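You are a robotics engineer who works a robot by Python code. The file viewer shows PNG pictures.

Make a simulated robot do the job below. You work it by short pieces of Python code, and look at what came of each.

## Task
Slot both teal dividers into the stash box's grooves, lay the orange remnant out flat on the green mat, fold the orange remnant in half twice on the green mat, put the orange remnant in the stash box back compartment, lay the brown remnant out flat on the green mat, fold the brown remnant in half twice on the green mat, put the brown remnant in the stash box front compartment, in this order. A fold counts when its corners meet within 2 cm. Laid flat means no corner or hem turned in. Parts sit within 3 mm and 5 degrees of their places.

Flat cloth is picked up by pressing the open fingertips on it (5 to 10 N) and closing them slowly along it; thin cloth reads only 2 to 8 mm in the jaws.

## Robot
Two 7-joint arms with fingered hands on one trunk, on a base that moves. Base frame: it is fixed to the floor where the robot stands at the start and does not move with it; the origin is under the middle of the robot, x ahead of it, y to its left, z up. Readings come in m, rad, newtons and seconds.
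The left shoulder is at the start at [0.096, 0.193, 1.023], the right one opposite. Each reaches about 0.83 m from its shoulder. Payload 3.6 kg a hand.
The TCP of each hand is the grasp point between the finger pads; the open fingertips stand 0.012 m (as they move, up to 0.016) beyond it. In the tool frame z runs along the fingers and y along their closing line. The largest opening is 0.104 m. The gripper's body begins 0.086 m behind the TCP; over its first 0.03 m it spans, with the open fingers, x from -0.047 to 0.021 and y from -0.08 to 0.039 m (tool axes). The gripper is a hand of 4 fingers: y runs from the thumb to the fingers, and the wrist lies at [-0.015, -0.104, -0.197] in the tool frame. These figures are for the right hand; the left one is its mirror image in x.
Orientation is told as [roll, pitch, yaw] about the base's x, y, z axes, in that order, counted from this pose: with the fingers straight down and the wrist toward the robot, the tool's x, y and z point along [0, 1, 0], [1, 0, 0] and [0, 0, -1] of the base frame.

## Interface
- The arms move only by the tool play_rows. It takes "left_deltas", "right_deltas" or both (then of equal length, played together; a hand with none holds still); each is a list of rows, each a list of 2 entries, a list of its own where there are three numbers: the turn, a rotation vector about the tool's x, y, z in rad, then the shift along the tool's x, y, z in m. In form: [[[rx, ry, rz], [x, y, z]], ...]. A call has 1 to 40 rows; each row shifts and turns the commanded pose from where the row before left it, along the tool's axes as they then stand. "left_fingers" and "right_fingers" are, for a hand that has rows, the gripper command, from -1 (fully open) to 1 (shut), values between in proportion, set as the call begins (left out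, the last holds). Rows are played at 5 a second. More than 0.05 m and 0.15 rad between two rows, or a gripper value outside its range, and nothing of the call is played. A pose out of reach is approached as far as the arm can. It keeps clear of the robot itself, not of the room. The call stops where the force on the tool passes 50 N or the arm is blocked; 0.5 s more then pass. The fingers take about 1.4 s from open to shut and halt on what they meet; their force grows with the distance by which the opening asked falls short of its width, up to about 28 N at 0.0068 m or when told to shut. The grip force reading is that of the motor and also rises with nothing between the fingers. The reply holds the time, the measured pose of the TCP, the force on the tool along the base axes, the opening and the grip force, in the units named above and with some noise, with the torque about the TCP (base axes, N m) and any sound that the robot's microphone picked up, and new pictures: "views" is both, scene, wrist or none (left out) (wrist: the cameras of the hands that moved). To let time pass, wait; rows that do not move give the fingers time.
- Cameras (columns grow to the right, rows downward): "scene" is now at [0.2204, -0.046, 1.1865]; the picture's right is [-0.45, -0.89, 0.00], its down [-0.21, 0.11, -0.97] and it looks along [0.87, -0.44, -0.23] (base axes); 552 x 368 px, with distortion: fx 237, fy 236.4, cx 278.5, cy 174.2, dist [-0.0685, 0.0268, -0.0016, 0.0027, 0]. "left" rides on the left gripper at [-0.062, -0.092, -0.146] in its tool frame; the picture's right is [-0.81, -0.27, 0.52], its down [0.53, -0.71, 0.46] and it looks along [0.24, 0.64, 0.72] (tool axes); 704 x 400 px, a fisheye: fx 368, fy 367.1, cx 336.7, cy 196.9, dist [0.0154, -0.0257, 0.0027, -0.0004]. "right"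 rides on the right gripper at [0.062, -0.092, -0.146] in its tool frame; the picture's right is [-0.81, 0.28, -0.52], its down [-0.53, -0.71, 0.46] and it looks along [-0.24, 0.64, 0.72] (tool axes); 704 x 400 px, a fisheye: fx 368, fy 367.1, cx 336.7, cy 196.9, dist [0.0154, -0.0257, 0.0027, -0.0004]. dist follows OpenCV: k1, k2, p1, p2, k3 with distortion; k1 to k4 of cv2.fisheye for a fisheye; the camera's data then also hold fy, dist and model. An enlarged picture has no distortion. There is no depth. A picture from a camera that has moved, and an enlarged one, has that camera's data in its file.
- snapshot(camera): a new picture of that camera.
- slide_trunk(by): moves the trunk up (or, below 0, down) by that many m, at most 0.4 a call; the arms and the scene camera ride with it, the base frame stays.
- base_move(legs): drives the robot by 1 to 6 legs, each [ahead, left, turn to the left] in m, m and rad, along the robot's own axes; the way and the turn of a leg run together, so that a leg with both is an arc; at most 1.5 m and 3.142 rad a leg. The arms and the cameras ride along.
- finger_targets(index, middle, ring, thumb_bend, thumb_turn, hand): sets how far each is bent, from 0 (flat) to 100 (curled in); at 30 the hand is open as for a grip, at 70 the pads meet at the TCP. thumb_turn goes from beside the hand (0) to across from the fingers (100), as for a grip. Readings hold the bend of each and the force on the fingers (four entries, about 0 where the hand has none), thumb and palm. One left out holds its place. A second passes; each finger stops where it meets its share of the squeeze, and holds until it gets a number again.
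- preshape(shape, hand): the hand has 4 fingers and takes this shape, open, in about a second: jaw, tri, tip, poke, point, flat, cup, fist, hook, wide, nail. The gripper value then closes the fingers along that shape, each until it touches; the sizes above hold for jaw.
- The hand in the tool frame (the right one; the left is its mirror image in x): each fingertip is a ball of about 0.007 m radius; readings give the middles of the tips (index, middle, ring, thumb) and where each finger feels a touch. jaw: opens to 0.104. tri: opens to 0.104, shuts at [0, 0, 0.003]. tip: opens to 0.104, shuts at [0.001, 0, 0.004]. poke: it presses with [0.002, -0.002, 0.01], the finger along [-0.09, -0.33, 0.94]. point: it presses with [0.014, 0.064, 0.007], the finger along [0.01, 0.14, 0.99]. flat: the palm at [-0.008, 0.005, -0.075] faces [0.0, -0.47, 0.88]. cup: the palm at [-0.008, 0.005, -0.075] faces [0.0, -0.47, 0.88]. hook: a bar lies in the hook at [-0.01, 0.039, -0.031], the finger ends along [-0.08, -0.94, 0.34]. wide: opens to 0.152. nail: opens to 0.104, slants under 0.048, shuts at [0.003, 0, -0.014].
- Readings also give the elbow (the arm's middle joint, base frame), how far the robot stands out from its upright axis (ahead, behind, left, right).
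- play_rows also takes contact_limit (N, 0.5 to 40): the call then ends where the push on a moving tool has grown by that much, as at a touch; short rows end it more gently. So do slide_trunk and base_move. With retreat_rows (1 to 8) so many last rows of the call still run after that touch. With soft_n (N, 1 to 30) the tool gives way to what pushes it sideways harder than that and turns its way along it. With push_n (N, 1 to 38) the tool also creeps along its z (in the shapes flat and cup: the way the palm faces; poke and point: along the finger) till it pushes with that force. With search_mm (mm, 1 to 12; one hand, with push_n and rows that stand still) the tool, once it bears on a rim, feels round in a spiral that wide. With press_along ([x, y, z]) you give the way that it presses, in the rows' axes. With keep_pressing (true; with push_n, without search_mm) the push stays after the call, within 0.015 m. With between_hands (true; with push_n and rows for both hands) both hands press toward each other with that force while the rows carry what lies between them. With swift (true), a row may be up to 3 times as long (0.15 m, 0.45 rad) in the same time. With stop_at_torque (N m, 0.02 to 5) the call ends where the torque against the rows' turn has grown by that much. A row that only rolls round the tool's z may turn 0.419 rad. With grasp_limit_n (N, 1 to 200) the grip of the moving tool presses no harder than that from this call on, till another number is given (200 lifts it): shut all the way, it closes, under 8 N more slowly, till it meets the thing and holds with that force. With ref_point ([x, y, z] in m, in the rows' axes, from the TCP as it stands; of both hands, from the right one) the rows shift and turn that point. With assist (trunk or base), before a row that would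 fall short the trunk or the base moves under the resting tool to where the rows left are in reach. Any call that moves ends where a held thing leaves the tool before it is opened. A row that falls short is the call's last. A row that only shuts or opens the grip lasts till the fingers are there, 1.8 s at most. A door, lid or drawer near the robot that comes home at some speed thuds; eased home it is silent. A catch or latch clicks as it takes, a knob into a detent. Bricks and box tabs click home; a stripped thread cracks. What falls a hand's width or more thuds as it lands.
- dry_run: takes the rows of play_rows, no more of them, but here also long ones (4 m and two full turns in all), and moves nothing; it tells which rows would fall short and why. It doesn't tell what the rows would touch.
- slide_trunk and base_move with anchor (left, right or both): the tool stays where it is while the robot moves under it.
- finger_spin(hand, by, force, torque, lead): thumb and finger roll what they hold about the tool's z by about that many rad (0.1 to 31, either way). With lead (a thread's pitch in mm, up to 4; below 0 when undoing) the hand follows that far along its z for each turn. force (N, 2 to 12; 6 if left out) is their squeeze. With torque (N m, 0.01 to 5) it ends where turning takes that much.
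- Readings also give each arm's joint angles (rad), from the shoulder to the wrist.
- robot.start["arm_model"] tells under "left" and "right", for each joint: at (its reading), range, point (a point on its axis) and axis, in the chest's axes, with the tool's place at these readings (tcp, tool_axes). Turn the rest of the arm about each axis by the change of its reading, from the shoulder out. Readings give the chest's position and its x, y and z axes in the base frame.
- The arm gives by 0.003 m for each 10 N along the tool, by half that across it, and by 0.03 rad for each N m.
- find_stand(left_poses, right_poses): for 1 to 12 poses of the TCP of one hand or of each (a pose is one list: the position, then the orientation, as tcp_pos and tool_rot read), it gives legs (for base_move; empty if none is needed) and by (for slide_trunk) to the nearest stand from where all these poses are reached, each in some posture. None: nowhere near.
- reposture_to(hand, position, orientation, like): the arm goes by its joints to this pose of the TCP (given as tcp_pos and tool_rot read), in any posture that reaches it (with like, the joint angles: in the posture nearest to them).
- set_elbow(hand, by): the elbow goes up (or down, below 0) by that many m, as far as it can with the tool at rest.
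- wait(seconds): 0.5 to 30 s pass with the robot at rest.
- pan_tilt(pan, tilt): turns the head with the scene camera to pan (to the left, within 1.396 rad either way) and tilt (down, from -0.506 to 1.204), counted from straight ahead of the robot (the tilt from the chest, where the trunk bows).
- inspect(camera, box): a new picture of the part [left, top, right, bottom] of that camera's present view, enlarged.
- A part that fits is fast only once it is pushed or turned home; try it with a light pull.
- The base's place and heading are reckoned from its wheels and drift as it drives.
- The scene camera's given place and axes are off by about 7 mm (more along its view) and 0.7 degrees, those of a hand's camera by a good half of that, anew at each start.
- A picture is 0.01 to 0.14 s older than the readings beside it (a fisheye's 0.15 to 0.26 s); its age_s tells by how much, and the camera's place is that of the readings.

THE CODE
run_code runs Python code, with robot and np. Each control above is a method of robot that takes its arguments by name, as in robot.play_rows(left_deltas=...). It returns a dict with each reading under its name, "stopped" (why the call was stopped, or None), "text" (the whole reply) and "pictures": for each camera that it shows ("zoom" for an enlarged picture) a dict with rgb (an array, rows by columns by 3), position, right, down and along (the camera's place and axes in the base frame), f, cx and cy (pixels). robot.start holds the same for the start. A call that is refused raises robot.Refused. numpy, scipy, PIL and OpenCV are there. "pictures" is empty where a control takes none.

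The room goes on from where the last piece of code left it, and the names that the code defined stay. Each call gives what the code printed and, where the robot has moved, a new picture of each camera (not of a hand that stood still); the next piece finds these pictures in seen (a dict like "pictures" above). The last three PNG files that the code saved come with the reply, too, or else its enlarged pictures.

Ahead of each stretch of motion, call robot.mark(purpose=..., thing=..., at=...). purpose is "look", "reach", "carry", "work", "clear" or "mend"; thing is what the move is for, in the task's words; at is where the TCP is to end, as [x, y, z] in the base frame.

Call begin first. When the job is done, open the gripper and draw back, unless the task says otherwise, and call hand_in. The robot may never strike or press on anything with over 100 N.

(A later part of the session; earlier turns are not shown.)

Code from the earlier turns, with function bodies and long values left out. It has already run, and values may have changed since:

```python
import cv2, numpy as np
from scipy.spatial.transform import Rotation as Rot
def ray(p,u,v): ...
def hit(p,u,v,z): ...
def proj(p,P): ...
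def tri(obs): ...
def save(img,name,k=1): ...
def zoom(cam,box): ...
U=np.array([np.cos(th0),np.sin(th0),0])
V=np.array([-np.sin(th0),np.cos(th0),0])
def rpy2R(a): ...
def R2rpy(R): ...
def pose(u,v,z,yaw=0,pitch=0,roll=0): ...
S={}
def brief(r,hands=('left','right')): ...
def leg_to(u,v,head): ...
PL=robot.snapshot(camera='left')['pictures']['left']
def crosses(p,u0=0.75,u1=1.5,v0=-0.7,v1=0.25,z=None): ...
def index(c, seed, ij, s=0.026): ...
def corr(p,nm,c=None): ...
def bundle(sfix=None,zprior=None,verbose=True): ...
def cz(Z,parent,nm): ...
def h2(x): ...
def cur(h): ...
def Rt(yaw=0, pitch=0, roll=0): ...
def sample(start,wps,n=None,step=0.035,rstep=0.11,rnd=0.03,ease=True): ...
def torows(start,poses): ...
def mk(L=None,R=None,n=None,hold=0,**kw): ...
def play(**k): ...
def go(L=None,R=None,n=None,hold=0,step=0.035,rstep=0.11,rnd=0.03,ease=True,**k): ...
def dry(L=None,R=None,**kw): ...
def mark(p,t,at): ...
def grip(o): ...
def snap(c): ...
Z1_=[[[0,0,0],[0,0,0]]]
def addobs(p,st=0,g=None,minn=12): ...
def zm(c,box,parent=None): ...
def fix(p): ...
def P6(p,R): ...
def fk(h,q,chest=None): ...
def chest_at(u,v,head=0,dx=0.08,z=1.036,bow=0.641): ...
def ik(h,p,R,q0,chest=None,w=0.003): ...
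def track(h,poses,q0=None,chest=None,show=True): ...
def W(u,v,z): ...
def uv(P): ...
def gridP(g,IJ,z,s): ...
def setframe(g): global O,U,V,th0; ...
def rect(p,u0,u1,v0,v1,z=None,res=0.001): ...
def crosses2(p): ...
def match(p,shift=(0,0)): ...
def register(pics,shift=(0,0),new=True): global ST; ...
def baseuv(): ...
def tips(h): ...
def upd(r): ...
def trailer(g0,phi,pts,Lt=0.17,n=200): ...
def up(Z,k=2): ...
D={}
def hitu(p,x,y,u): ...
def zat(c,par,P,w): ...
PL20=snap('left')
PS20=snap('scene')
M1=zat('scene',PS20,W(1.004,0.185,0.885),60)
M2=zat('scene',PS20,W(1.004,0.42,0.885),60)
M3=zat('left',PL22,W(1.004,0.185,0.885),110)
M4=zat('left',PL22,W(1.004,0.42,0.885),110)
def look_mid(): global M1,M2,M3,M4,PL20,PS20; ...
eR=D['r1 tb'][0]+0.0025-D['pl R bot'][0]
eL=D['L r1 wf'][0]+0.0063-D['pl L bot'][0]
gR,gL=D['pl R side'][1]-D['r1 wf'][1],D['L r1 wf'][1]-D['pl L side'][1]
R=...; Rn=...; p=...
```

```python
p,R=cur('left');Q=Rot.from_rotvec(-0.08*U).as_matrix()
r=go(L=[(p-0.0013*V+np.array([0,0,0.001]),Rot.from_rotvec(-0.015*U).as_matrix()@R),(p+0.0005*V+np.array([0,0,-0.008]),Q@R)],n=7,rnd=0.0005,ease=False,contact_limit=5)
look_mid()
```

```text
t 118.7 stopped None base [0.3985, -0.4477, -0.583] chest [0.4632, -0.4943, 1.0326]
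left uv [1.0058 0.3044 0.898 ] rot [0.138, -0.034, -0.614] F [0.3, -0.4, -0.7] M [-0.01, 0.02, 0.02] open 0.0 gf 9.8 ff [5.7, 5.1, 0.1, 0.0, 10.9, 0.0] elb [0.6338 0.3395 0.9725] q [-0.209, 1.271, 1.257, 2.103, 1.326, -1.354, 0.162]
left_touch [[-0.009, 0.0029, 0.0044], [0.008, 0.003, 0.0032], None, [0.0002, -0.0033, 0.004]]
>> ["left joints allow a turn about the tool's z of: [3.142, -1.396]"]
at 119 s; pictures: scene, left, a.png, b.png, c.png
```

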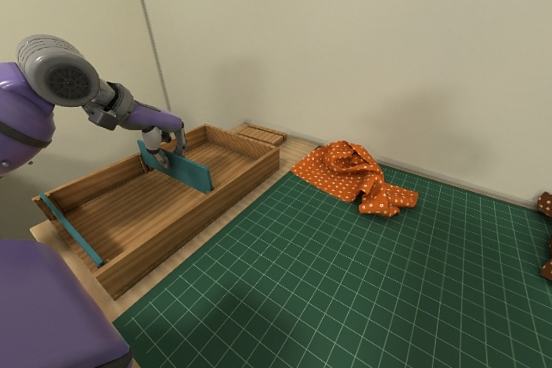

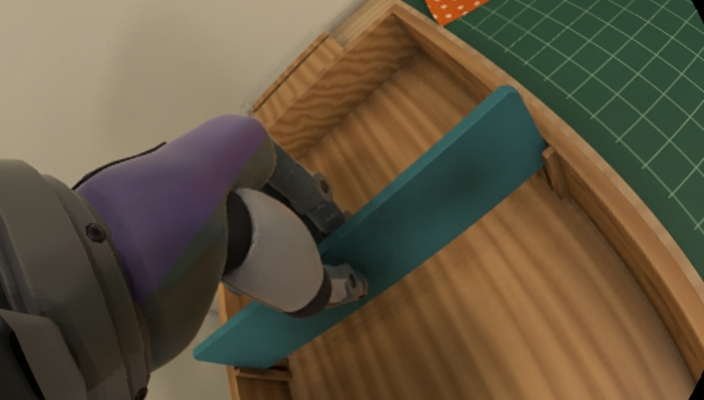

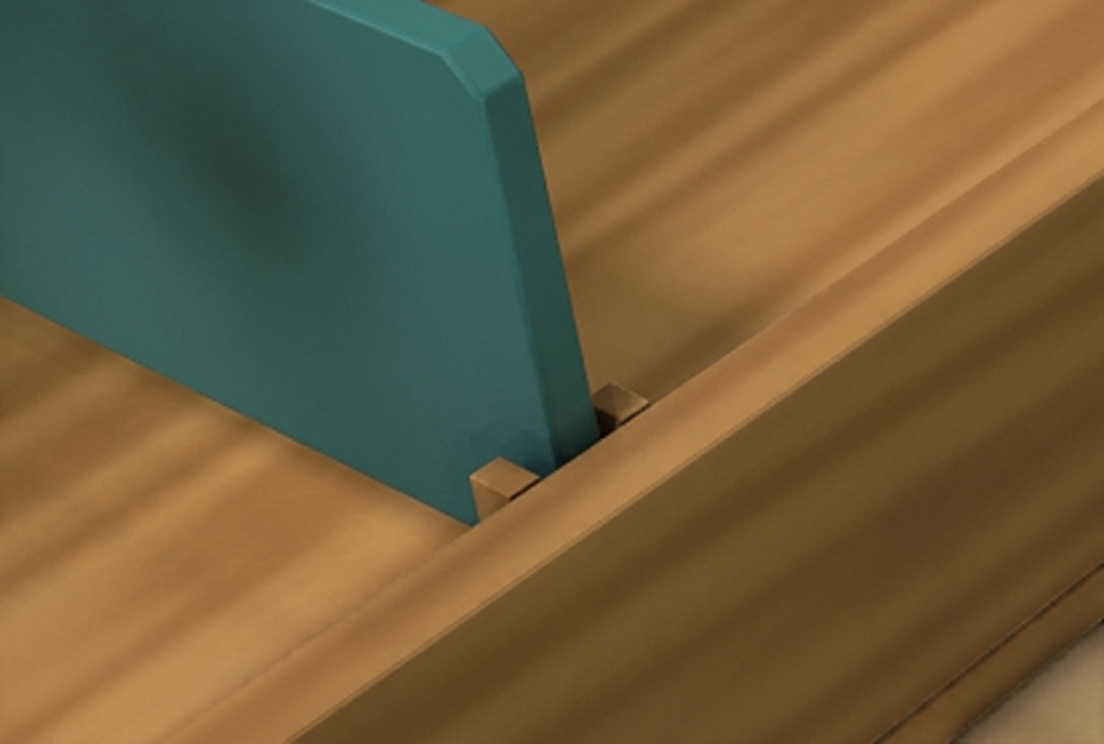

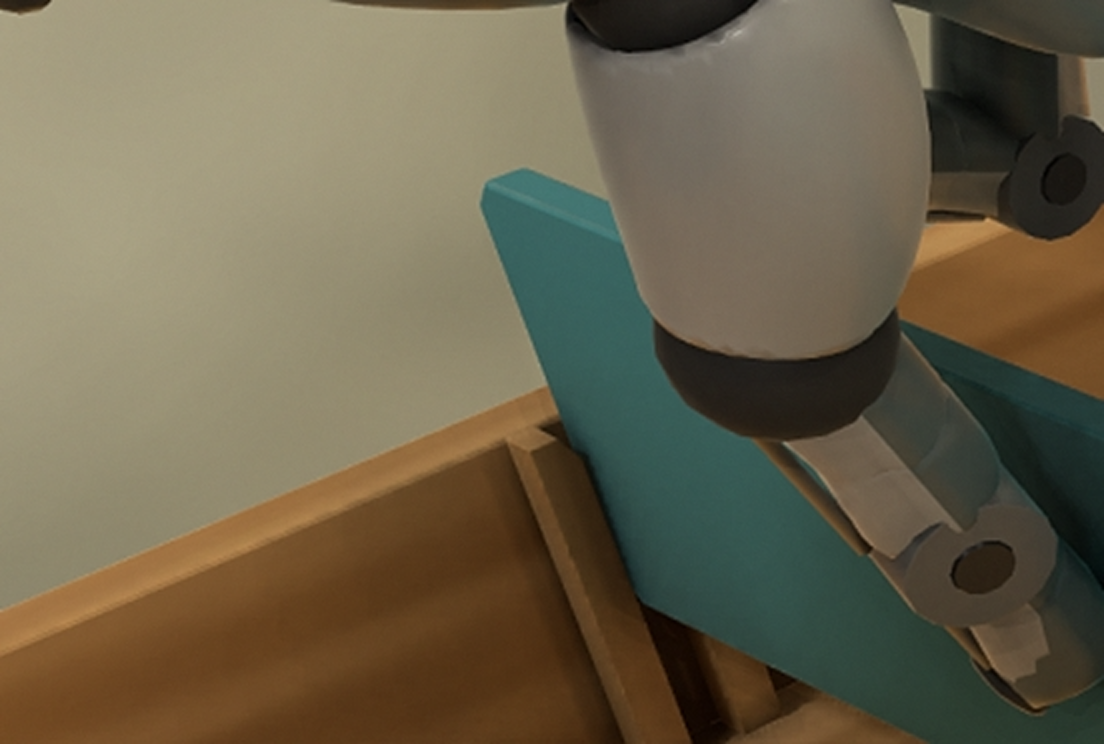

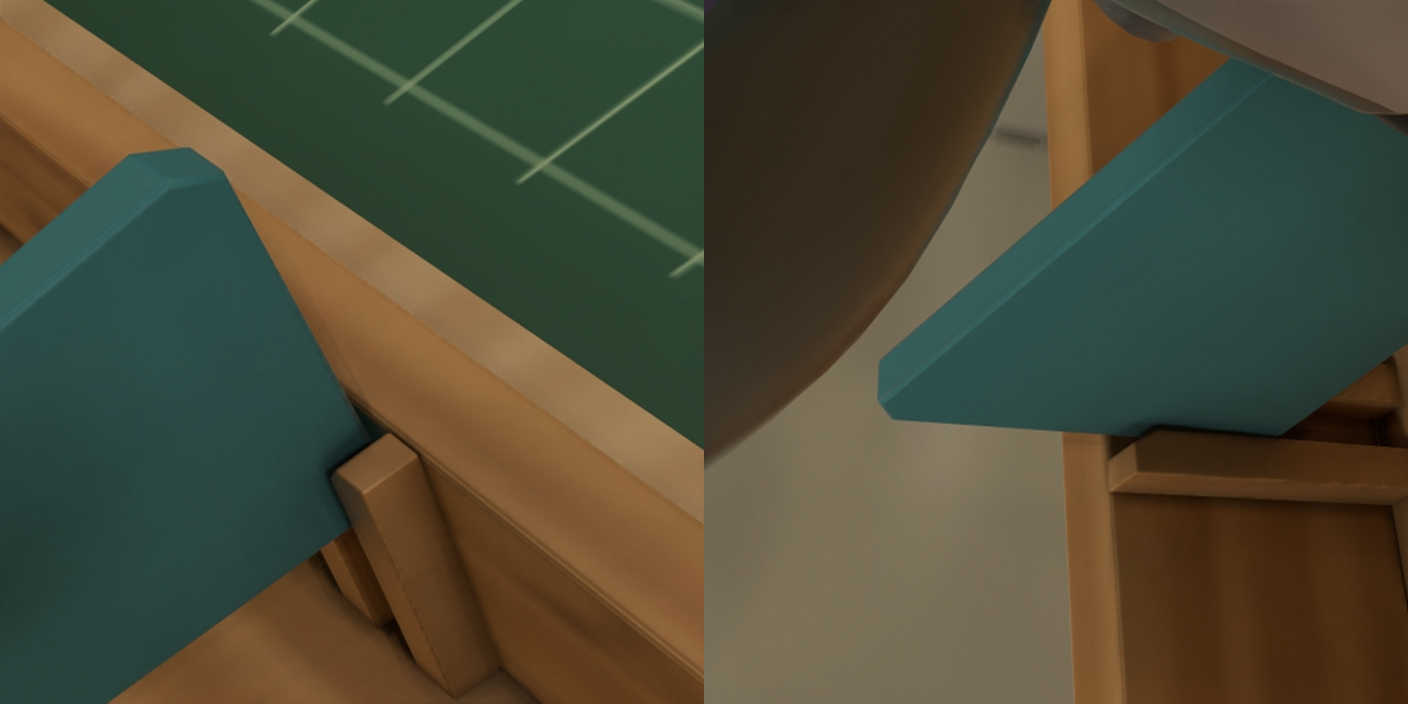

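```python
a=hitu(M1,h2(440),h2(55),0.9995);b=hitu(M2,h2(486),h2(184),1.0025);tl=np.arctan2(a[2]-b[2],b[1]-a[1]);print(a,b,tl)
p,R=cur('left');Q=Rot.from_rotvec(tl*U).as_matrix()
r=go(L=[(p+np.array([0,0,-0.008])-0.001*V,Q@R),(p+np.array([0,0,-0.036])-0.001*V,Q@R)],n=11,rnd=0.0005,ease=False,contact_limit=8)
PL22=snap('left');Z=zm('scene',[120,110,240,200]);save(up(Z),'a.png')
```

```text
[0.9995 0.1879 0.9259] [1.0025 0.4173 0.9153] 0.0458205582509921
t 121.7 stopped stopped in row 11 (left hand): the force on the tool changed by as much as was asked; the commanded pose now lies on the row's line, as far along as the tool got base [0.3984, -0.4477, -0.583] chest [0.4642, -0.4929, 1.0332]
left uv [1.0053 0.3025 0.8653] rot [0.182, -0.035, -0.619] F [-1.6, 0.3, 2.8] M [0.02, -0.01, 0.0] open 0.0 gf 9.8 ff [5.2, 4.4, 0.0, 0.0, 11.8, 0.0] elb [0.6239 0.3369 0.9627] q [-0.239, 1.236, 1.18, 2.152, 1.227, -1.279, 0.18]
left_touch [[-0.009, 0.0038, 0.0045], [0.0084, 0.0029, 0.003], None, [0.0002, -0.0034, 0.0024]]
>> ["left joints allow a turn about the tool's z of: [3.316, -2.443]", "stopped in row 11 (left hand): the force on the tool changed by as much as was asked; the commanded pose now lies on the row's line, as far along as the tool got"]
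at 122 s; pictures: scene, left, a.png
```

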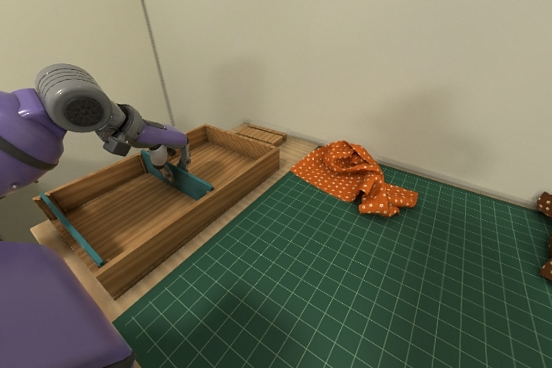

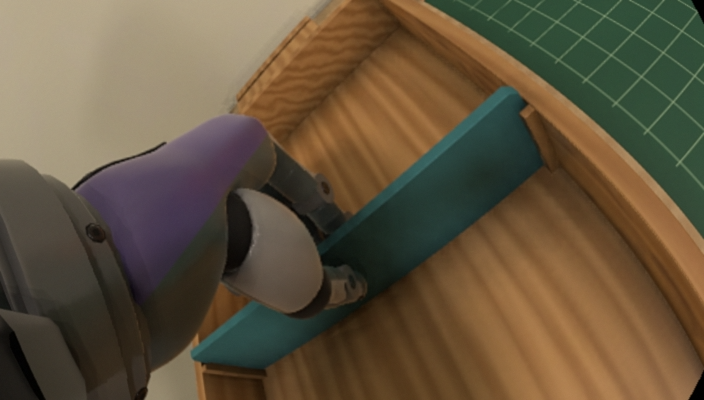

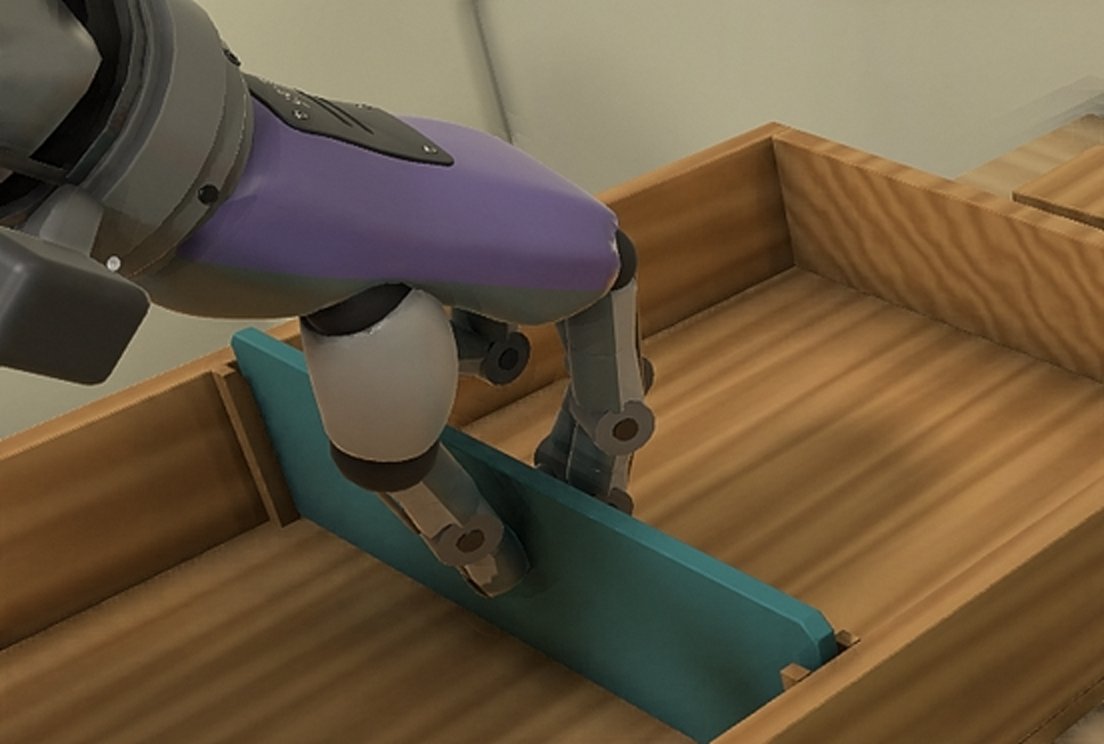

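```python
print(hitu(Z,h2(234),h2(336),1.0025),hitu(Z,h2(803),h2(624),0.9995))
PS23=snap('scene');PR23=snap('right')
O1=zm('scene',[285,132,425,225],PS23);save(up(O1),'a.png')
O2=zm('right',[5,0,165,100],PR23);save(O2['rgb'],'b.png')
save(PL['rgb'][95:290,360:600],'c.png',4)
```

```text
[1.0025 0.4176 0.8893] [0.9995 0.1855 0.8896]
at 122 s; pictures: a.png, b.png, c.png
```

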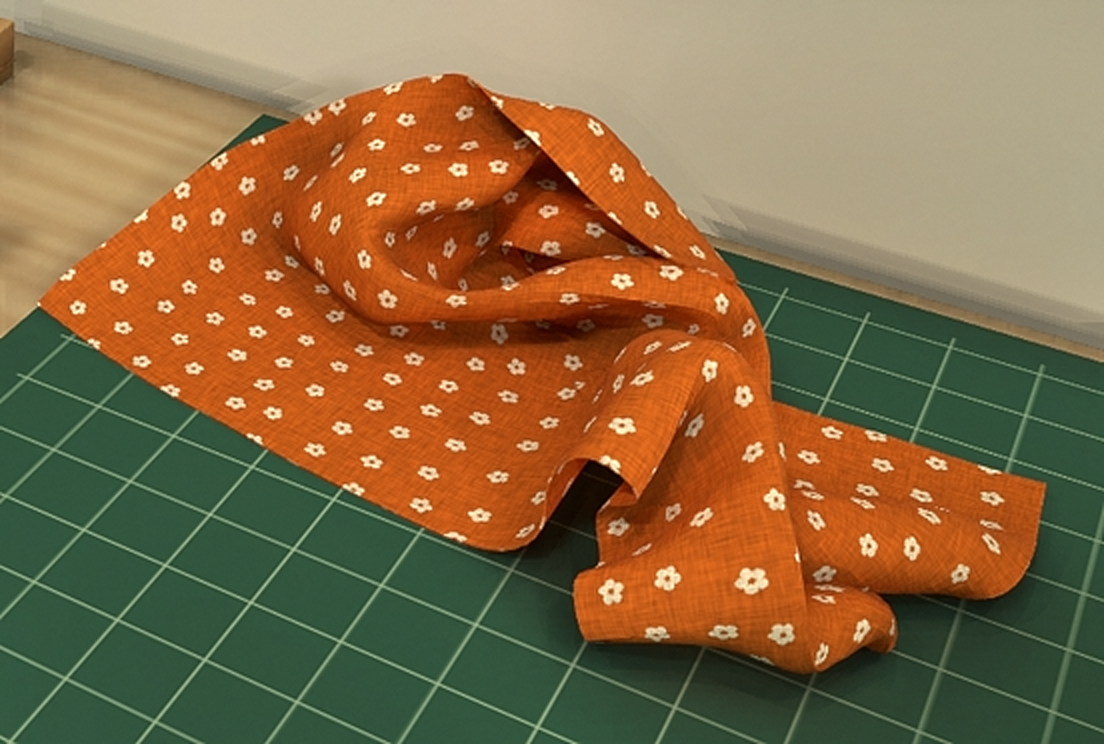

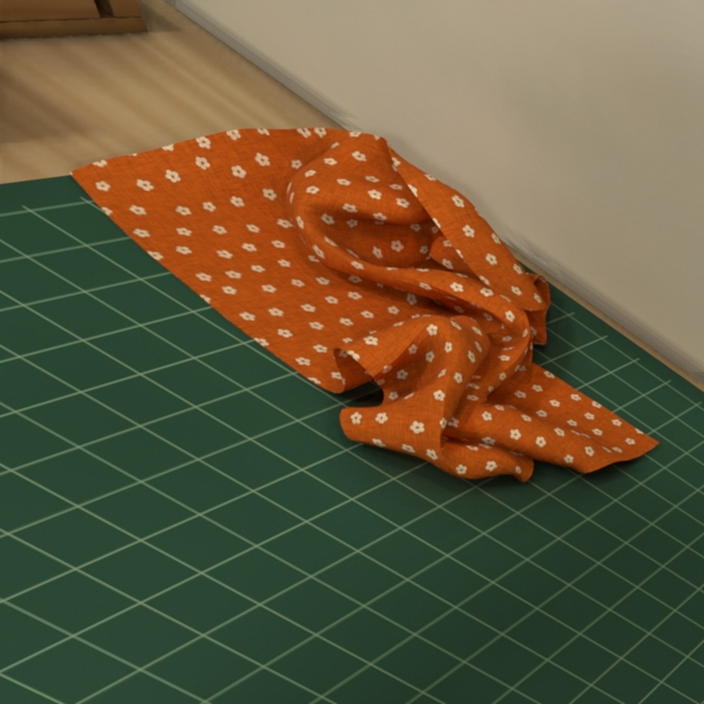

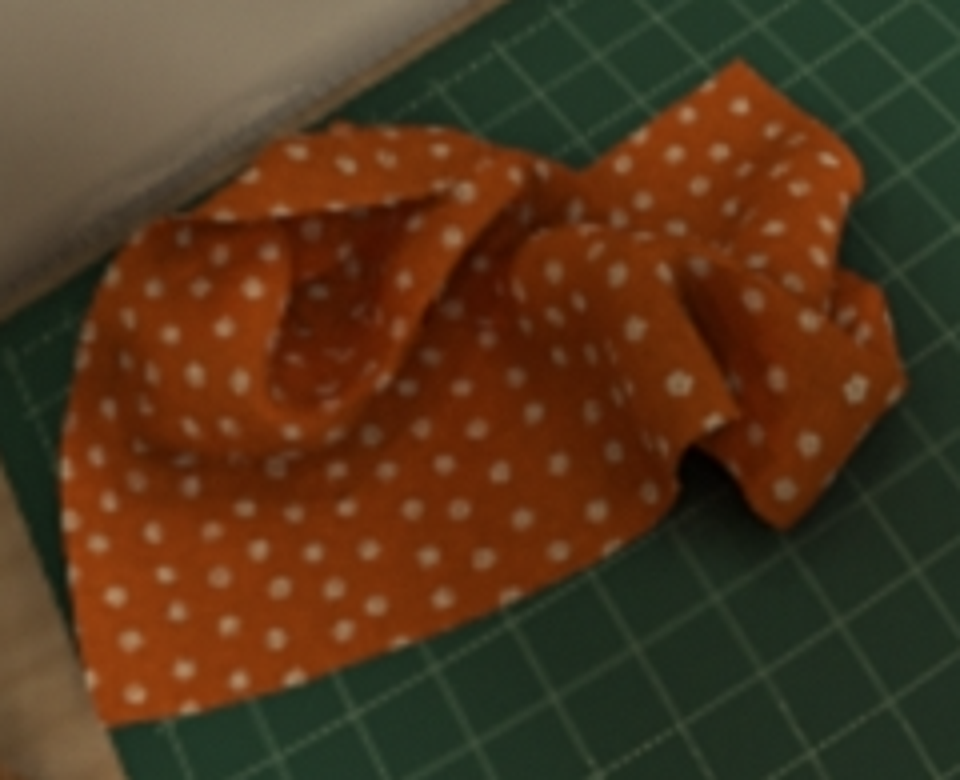

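```python
for n,a,b in [('A',(38,302),(71,173)),('B',(583,640),(350,440)),('Btop',(575,580),(341,411)),('C',(1046,484),(659,442)),('arch',(590,460),(340,349)),('top',(465,75),(383,138)),('b2',(810,672),(462,478))]:
    X,e=tri([(O1,h2(a[0]),h2(a[1])),(O2,*b)]);print(n,uv(X),e)
mark('clear','teal divider',W(1.005,0.30,0.93))
r=play(left_deltas=Z1_,left_fingers=grip(0.04),grasp_limit_n=200)
mark('reach','orange remnant',W(1.228,0.122,0.835))
r=upd(robot.preshape(shape='tri',hand='right'))
L_=[(W(1.005,0.30,0.935),Rt(-0.03)),(W(1.18,0.16,0.935),Rt(-0.2)),(W(1.228,0.122,0.885),Rt(-0.2))]
R_=[(W(1.10,-0.16,0.98),Rt(0.1)),(W(1.165,-0.09,0.915),Rt(0.1))]
dry(L=L_,R=R_)
r=go(L=L_,R=R_,left_fingers=grip(0.046),right_fingers=grip(0.046),rnd=0.025)
PL24=snap('left');PR24=snap('right');PS24=snap('scene')
save(zm('right',[170,120,470,400],PR24)['rgb'],'a.png')
save(rect(PL24,1.1,1.4,-0.15,0.22,res=0.0004),'b.png')
```

```text
A [1.216  0.1458 0.8204] [0.0004, 0.0004]
B [ 1.1555 -0.0512  0.8254] [0.0003, 0.0003]
Btop [ 1.1605 -0.045   0.8382] [0.0, 0.0]
C [ 1.2969 -0.139   0.8205] [0.0007, 0.0007]
arch [ 1.1743 -0.0387  0.8656] [0.0008, 0.0008]
top [1.3099 0.0493 0.8907] [0.0011, 0.0011]
b2 [ 1.1702 -0.1011  0.83  ] [0.0002, 0.0002]
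t 123.3 stopped None base [0.3985, -0.4477, -0.583] chest [0.4647, -0.4929, 1.0332]
left uv [1.0068 0.303  0.865 ] rot [0.182, -0.035, -0.619] F [0.6, -0.1, 0.2] M [-0.01, -0.06, 0.03] open 0.0398 gf 0.1 ff [0.1, 0.0, 0.0, 0.0, 0.0, 0.0] elb [0.6239 0.3369 0.9627] q [-0.239, 1.236, 1.18, 2.152, 1.225, -1.279, 0.18]
>> ["left joints allow a turn about the tool's z of: [3.316, -2.443]"]
right hand would fall short: row 10, 11, 12, 13, 14, 15, 16 (row 10: joint 2 at its end (1 is at the shoulder); short by 0.008 m and 0.0 rad; another posture of the arm reaches the last pose; with assist the robot looks for a place from which the rows are in reach)
left fingertips at the last pose, as now bent (base frame): [[1.109, -0.59, 0.881], [1.121, -0.577, 0.881], [1.108, -0.542, 0.941], [1.075, -0.545, 0.882]]
right fingertips at the last pose, as now bent (base frame): [[0.984, -0.726, 0.912], [0.978, -0.741, 0.911], [0.912, -0.726, 0.966], [0.876, -0.68, 0.913]]
t 126.8 stopped None base [0.3984, -0.4477, -0.583] chest [0.4647, -0.4932, 1.0333]
left uv [1.1398 0.1915 0.9352] rot [0.001, -0.001, -0.731] F [0.0, 0.1, -0.3] M [0.0, -0.01, -0.02] open 0.0452 gf 0.2 ff [0.0, 0.0, 0.0, 0.0, 0.0, 0.0] elb [0.7762 0.3245 1.0754] q [-0.276, 1.848, 1.145, 1.775, 1.574, -1.122, 0.339]
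right uv [ 1.0822 -0.1978  0.9957] rot [-0.003, -0.003, -0.488] F [0.1, 0.3, 0.1] M [0.01, -0.04, -0.04] open 0.0449 gf 0.0 ff [0.0, 0.1, 0.0, 0.1, 0.0, 0.0] elb [ 0.9132 -0.4988  1.1557] q [-0.41, 2.564, 1.562, 1.993, 1.447, -1.489, 1.342]
>> ['right hand out of reach, approached as far as the arm can: row 10 (row 10: joint 2 at its end (1 is at the shoulder); short by 0.009 m and 0.0 rad)', "left joints allow a turn about the tool's z of: [1.92, -2.269]", "right joints allow a turn about the tool's z of: [0.0, -1.571]"]
at 127 s; pictures: scene, right, left, a.png, b.png
```

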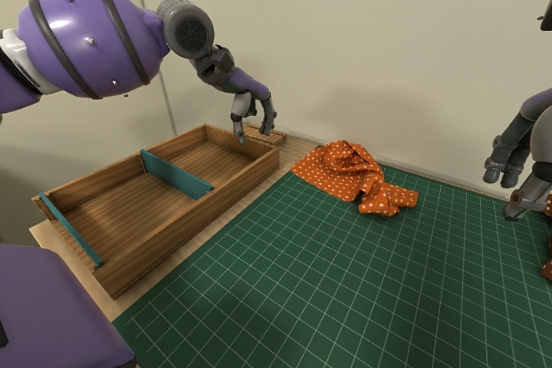

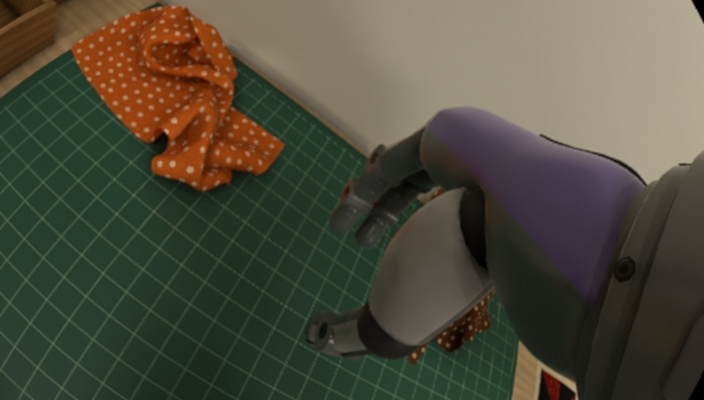

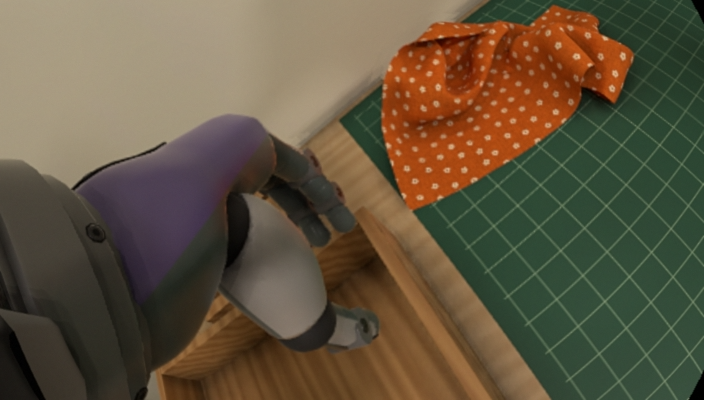

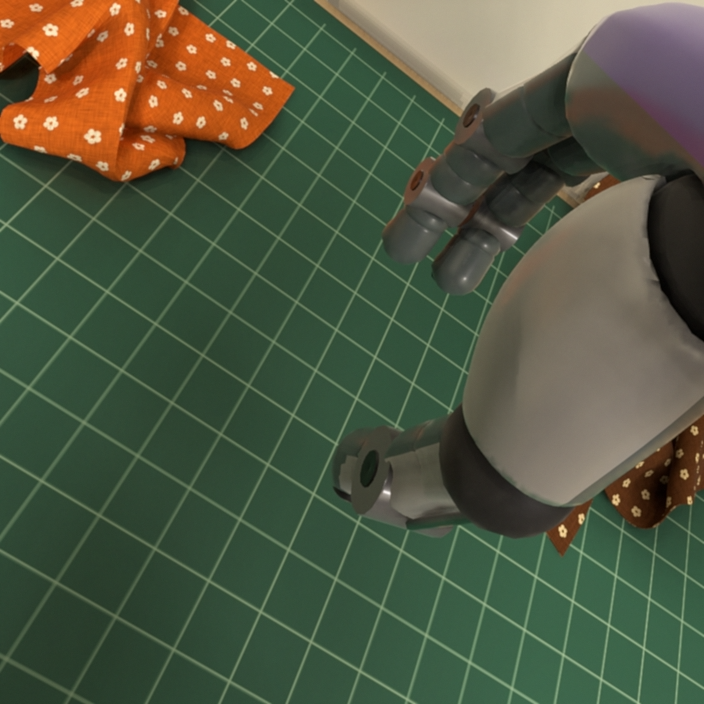

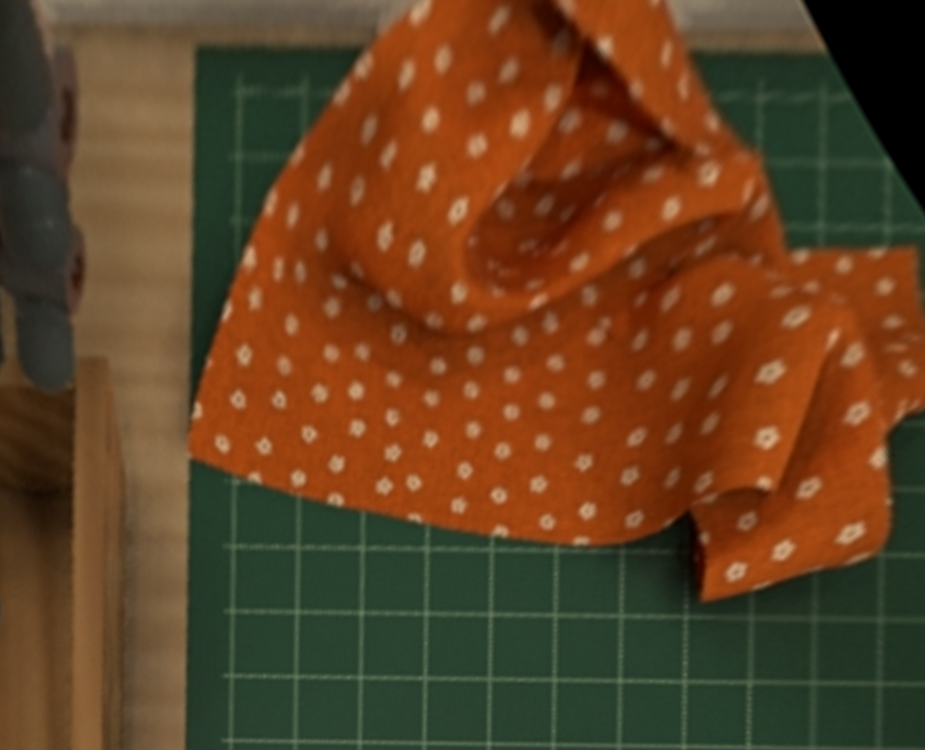

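```python
def go(L=None,R=None,n=None,hold=0,step=0.035,rstep=0.11,rnd=0.03,ease=True,check=True,**k):
    a=mk(L,R,n,hold,step=step,rstep=rstep,rnd=rnd,ease=ease)
    if check:
        t=robot.dry_run(**a)['text']
        if 'every row is in reach' not in t: raise RuntimeError(t)
    return play(**a,**k)
def brief(r,hands=('left','right')):
    print('t',r.get('t'),'stopped',r.get('stopped'))
    for h in hands:
        if h+'_tcp_pos' in r:
            print(h,uv(r[h+'_tcp_pos']),'F',r[h+'_force'],'open',r[h+'_opening'],'gf',r[h+'_gripper_force'],'ff',r[h+'_finger forces'],'elb',uv(r[h+'_elbow']).round(2),'q',np.round(r[h+'_joint angles'],2))
def play(**k):
    r=upd(robot.play_rows(**k)); brief(r,[h for h in('left','right') if h+'_deltas' in k])
    ex=[l for l in r['text'].split('\n') if not l.startswith(('left','right','t:','trunk','robot x','stands','chest','head','stopped')) or 'reach' in l]
    if ex: print('>>',ex)
    return r
tg=(W(1.15,-0.095,0.94),Rt(0.15))
qn,e,el=ik('right',*tg,np.array([2.1,0.5,-1.1,1.5,1.0,-1.6,1.0]));print(qn,e,el)
q0=np.array(S['right_joint angles'])
for f in np.linspace(0,1,9):
    p,R,pts=fk('right',q0+(qn-q0)*f);print(uv(p).round(3),uv(pts[3]).round(3),uv(pts[5]).round(3))
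track('right',[(W(1.165,-0.075,0.84),Rt(0.15)),(W(1.165,-0.15,0.95),Rt(0.1,0.2)),(W(1.15,-0.29,1.1),Rt(0,0.5)),(W(0.92,-0.29,0.84),Rt(0))],q0=qn)
```

```text
[ 2.2012  0.1852 -1.1815  1.6292  0.9579 -1.7155  1.1151] 1.861087679833886e-05 [ 0.984  -0.3856  1.0283]
[ 1.083 -0.197  0.996] [ 0.912 -0.5    1.158] [ 0.98  -0.221  1.193]
[ 1.127 -0.386  1.049] [ 0.825 -0.575  1.18 ] [ 0.998 -0.349  1.228]
[ 1.098 -0.552  1.057] [ 0.743 -0.632  1.144] [ 0.978 -0.489  1.234]
[ 1.062 -0.644  0.995] [ 0.698 -0.661  1.066] [ 0.954 -0.596  1.186]
[ 1.069 -0.635  0.904] [ 0.712 -0.66   0.975] [ 0.969 -0.633  1.104]
[ 1.12  -0.534  0.845] [ 0.777 -0.626  0.91 ] [ 1.03  -0.583  1.044]
[ 1.169 -0.379  0.849] [ 0.869 -0.563  0.898] [ 1.095 -0.458  1.045]
[ 1.178 -0.22   0.894] [ 0.948 -0.48   0.944] [ 1.108 -0.29   1.094]
[ 1.15  -0.095  0.94 ] [ 0.984 -0.386  1.028] [ 1.049 -0.125  1.137]
[ 1.165 -0.075  0.84 ] err 0.0000 elbow [ 0.982 -0.376  0.976] [ 2.04  0.16 -1.31  1.59  0.8  -1.56  1.16]
[ 1.165 -0.15   0.95 ] err 0.0000 elbow [ 0.972 -0.444  1.02 ] [ 2.17  0.38 -1.19  1.86  0.81 -1.67  1.18]
[ 1.15 -0.29  1.1 ] err 0.0000 elbow [ 0.916 -0.544  1.068] [ 2.34  0.73 -0.98  2.07  0.86 -1.71  1.06]
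[ 0.92 -0.29  0.84] err 0.0613 elbow [ 0.91  -0.548  0.965] [ 1.93  0.75 -1.08  2.51  1.22 -2.01  1.54]
at 127 s; pictures: none, as the robot has not moved
```

```python
for un,uf in ((0.90,1.22),(0.95,1.27)):
    x=robot.find_stand(left_poses=[P6(W(u_,-0.02,z_),Rt(0)) for u_,z_ in((un,0.835),(uf,0.835),((un+uf)/2,0.99))],right_poses=[P6(W(u_,-0.29,z_),Rt(0)) for u_,z_ in((un,0.835),(uf,0.835),((un+uf)/2,0.99))]);print(x['text'])
tg=(W(1.14,-0.11,0.985),Rt(0.15))
qn,e,el=ik('right',*tg,qn);print(qn,e,el)
mark('reach','orange remnant',W(1.165,-0.075,0.84))
r=upd(robot.reposture_to(hand='right',position=[float(x) for x in tg[0]],orientation=[float(x) for x in R2rpy(tg[1])],like=[float(x) for x in qn]));brief(r)
```

```text
legs: [[0.075, 0.15, 0.0], [0.0, 0.0, -0.262]]
by: 0.2
legs: [[0.15, -0.15, 0.0], [0.0, 0.0, 0.262]]
by: 0.2
[ 2.2737  0.2058 -1.1192  1.6377  1.0316 -1.786   1.0914] 5.7072989301608885e-06 [ 0.9817 -0.3927  1.0525]
t 132.7 stopped None
left [1.1395 0.1914 0.9348] F [0.1, -0.9, -0.3] open 0.0452 gf 0.1 ff [0.0, 0.0, 0.1, 0.0, 0.0, 0.0] elb [0.77 0.33 1.08] q [-0.3   1.85  1.16  1.78  1.57 -1.13  0.34]
right [ 1.1407 -0.1107  0.9851] F [0.0, 0.4, 0.5] open 0.045 gf 0.0 ff [0.0, 0.0, 0.0, 0.1, 0.0, 0.1] elb [ 0.98 -0.39  1.05] q [ 2.25  0.19 -1.09  1.64  1.   -1.81  1.07]
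at 133 s; pictures: scene, right
```

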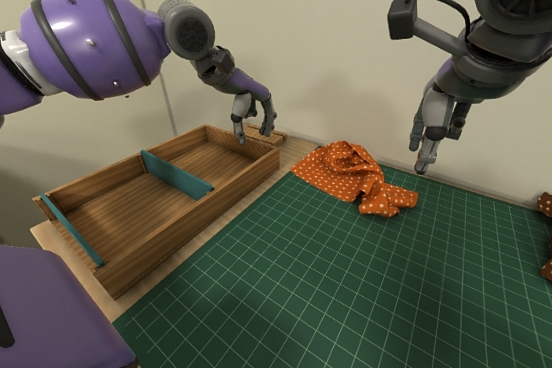

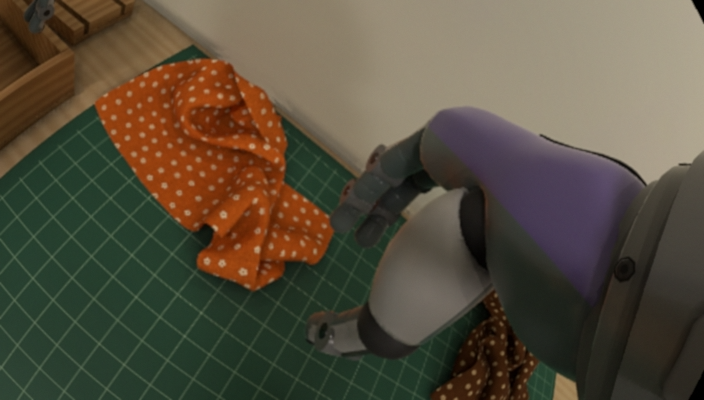

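```python
PR25=snap('right');PL25=snap('left')
B1=zm('right',[180,170,330,320],PR25);B2=zm('left',[545,10,655,120],PL25)
save(np.hstack([B1['rgb'],B2['rgb']]),'a.png')
```

```text
at 133 s; pictures: a.png
```

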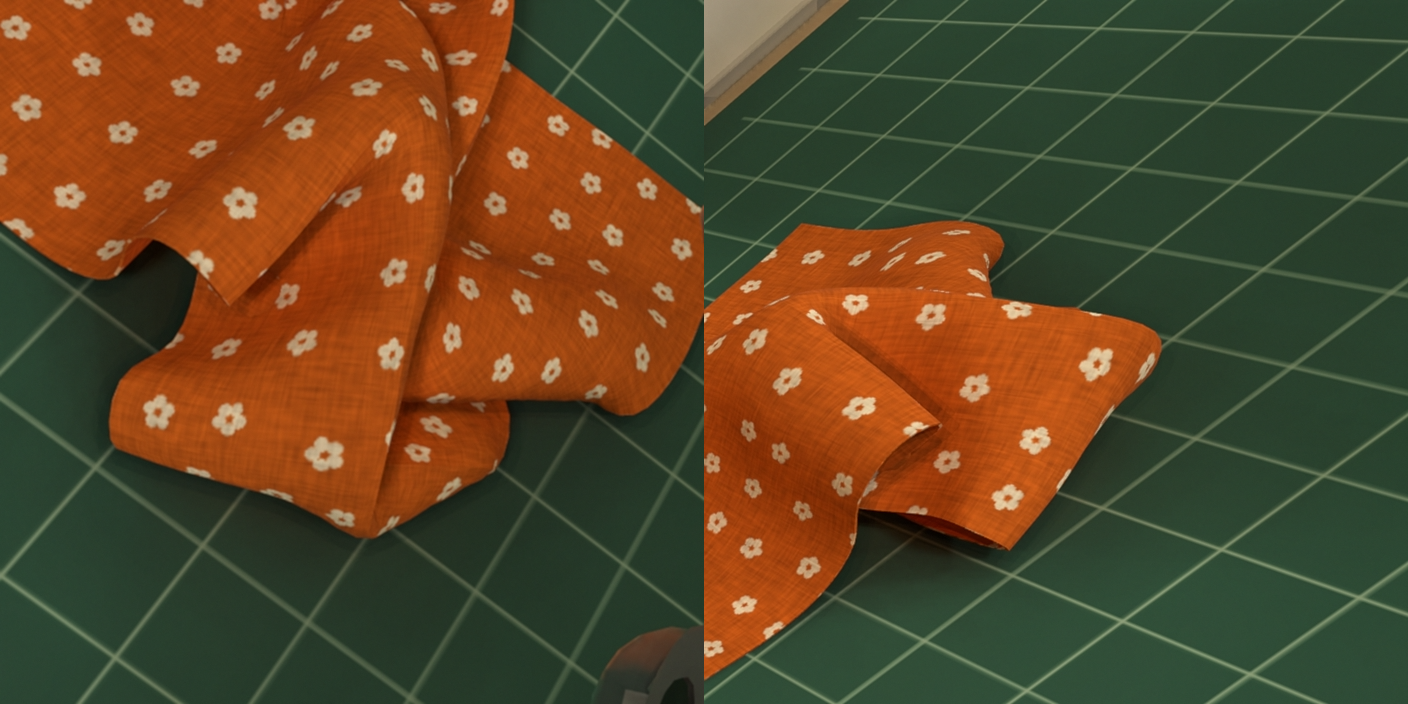

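```python
RA=Rt(-0.28,0.01)
mark('reach','orange remnant',W(1.230,0.115,0.833))
r=go(L=[(W(1.222,0.122,0.905),RA),(W(1.230,0.115,0.846),RA)],rnd=0.02)
r=go(L=[(W(1.230,0.115,0.826),RA)],n=5,ease=False,contact_limit=3)
tips('left')
PL26=snap('left');a=zm('left',[270,170,470,370],PL26)['rgb']
mark('work','orange remnant',S['left_tcp_pos'])
r=play(left_deltas=Z1_*3,push_n=6)
tips('left')
r=play(left_deltas=Z1_*12,left_fingers=1,grasp_limit_n=7,push_n=6)
tips('left');print(S['left_fingertips'])
PL27=snap('left');b=zm('left',[270,170,470,370],PL27)['rgb']
save(np.hstack([a,b]),'a.png')
PS27=snap('scene');Z=zat('scene',PS27,W(1.23,0.115,0.84),80);save(up(Z),'b.png')
PR27=snap('right');Z=zat('right',PR27,W(1.23,0.115,0.84),110);save(Z['rgb'],'c.png')
```

```text
t 134.5 stopped None
left [1.2303 0.1145 0.8472] F [0.0, 0.1, -0.2] open 0.0452 gf 0.2 ff [0.1, 0.1, 0.0, 0.0, 0.0, 0.0] elb [0.87 0.27 1.08] q [-0.58  2.18  1.13  1.53  1.57 -0.8   0.32]
t 136.0 stopped stopped in row 5 (left hand): the force on the tool changed by as much as was asked; the commanded pose now lies on the row's line, as far along as the tool got
left [1.2296 0.1151 0.8326] F [-0.1, 0.7, 1.4] open 0.0455 gf 0.0 ff [0.1, 0.0, 0.0, 0.0, 0.7, 0.0] elb [0.87 0.27 1.07] q [-0.6   2.18  1.11  1.53  1.56 -0.76  0.33]
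tips uv [[1.2557, 0.0983, 0.8287], [1.2612, 0.1157, 0.8293], [1.2292, 0.1418, 0.8882], [1.1995, 0.1237, 0.8289]]
touch [None, None, None, [1.1946, 0.1209, 0.8204]]
t 137.3 stopped None
left [1.2298 0.115  0.8323] F [0.3, 0.2, 6.3] open 0.0463 gf 0.0 ff [0.0, 0.0, 0.0, 0.0, 5.0, 0.1] elb [0.87 0.27 1.07] q [-0.6   2.18  1.11  1.53  1.56 -0.76  0.33]
tips uv [[1.2559, 0.0981, 0.8284], [1.2614, 0.1156, 0.829], [1.2294, 0.1417, 0.8879], [1.1997, 0.1236, 0.8286]]
touch [None, None, None, [1.1948, 0.1212, 0.8195]]
t 140.6 stopped None
left [1.2294 0.1142 0.8328] F [-2.2, 0.7, 4.3] open 0.0 gf 6.6 ff [0.0, 0.0, 0.1, 0.1, 3.9, 0.1] elb [0.87 0.27 1.08] q [-0.6   2.18  1.11  1.52  1.57 -0.76  0.33]
tips uv [[1.2251, 0.1065, 0.83], [1.2328, 0.123, 0.8283], [1.2291, 0.1402, 0.8931], [1.2179, 0.1163, 0.8288]]
touch [None, None, None, [1.2118, 0.1166, 0.8199]]
[[-0.0086, -0.0021, 0.0028], [0.0094, 0.0007, 0.0045], [0.0247, -0.0069, -0.0605], [-0.0011, -0.0117, 0.0039]]
at 141 s; pictures: scene, left, a.png, b.png, c.png
```

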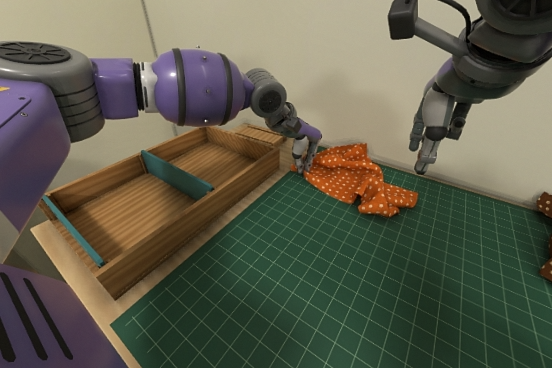

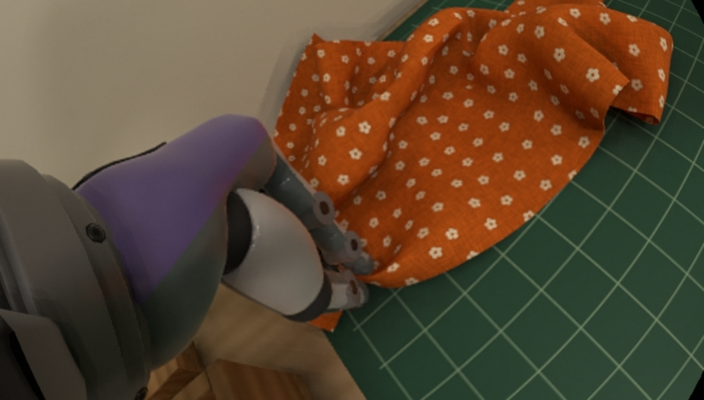

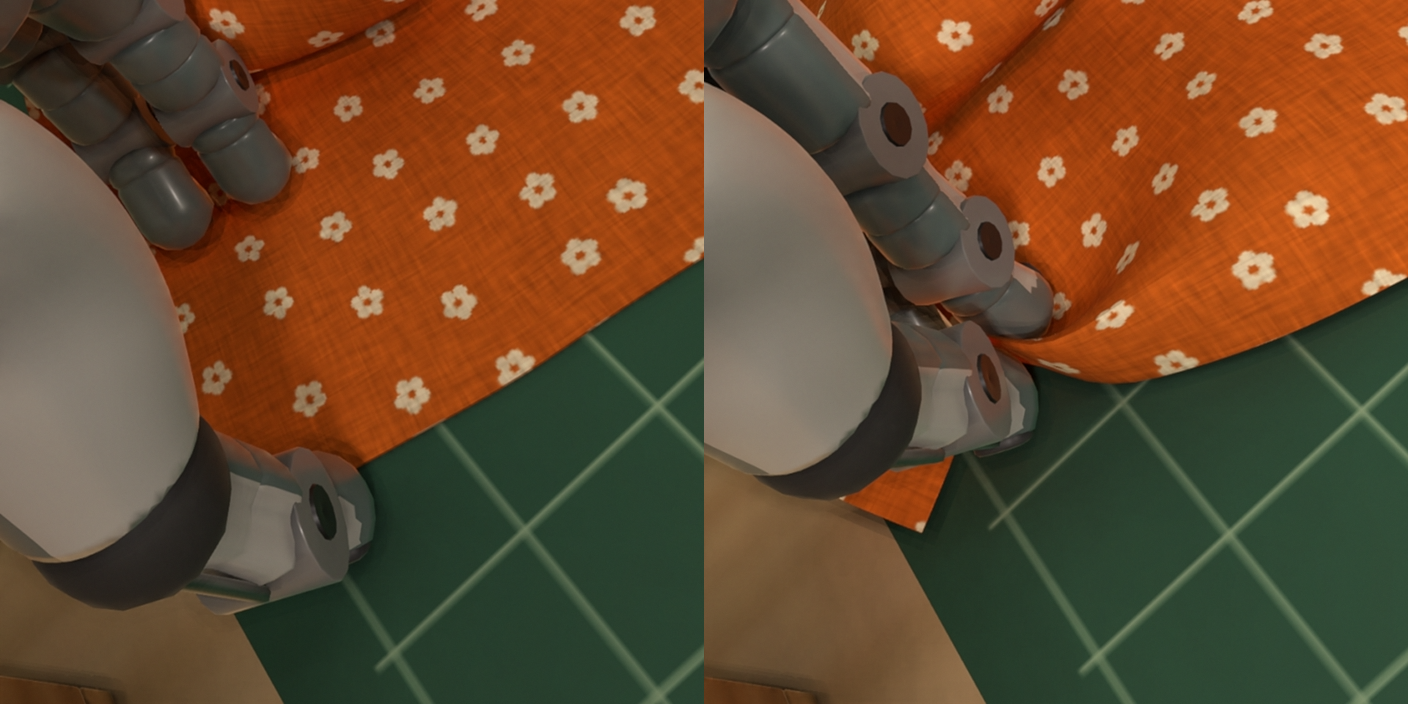

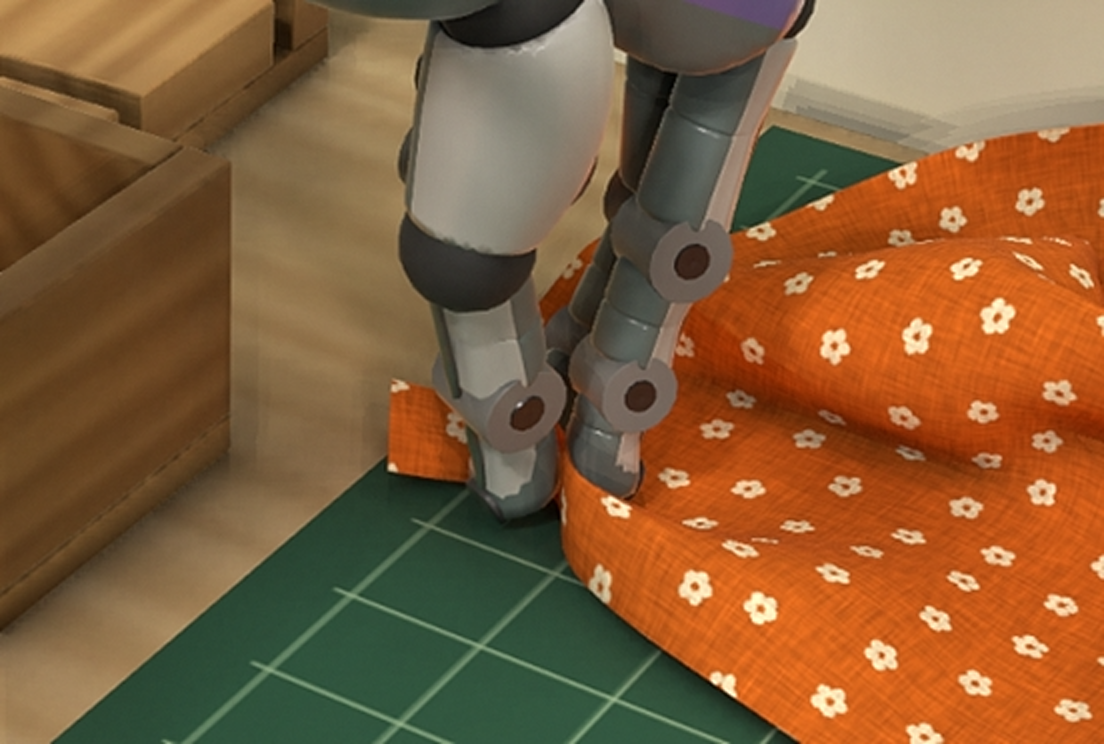

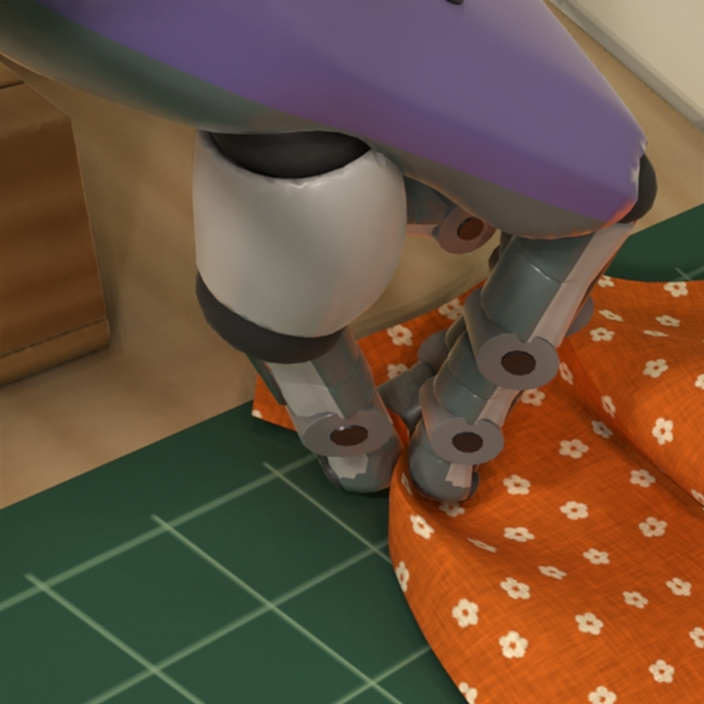

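```python
mark('work','orange remnant',W(1.13,0.10,0.98))
r=go(L=[(W(1.225,0.114,0.86),Rt(-0.25,0.02)),(W(1.15,0.10,0.96),Rt(-0.1,0.2))],step=0.022,grasp_limit_n=16,left_fingers=1)
print(S['left_fingertips'])
PS27=snap('scene');Z=zm('scene',[230,70,440,230],PS27);save(up(Z),'b.png')
PR27=snap('right');save(PR27['rgb'],'c.png')
```

```text
t 143.0 stopped None
left [1.1494 0.1016 0.9568] F [0.2, -0.3, -0.6] open 0.0 gf 16.4 ff [0.0, 0.1, 0.0, 0.0, 0.0, 0.1] elb [0.79 0.31 1.1 ] q [-0.24  1.93  1.12  2.03  1.27 -1.02  0.84]
[[-0.0085, -0.0007, 0.0031], [0.0094, 0.0007, 0.0045], [0.0252, -0.0054, -0.0656], [0.0009, -0.0111, 0.0044]]
at 144 s; pictures: scene, left, b.png, c.png
```

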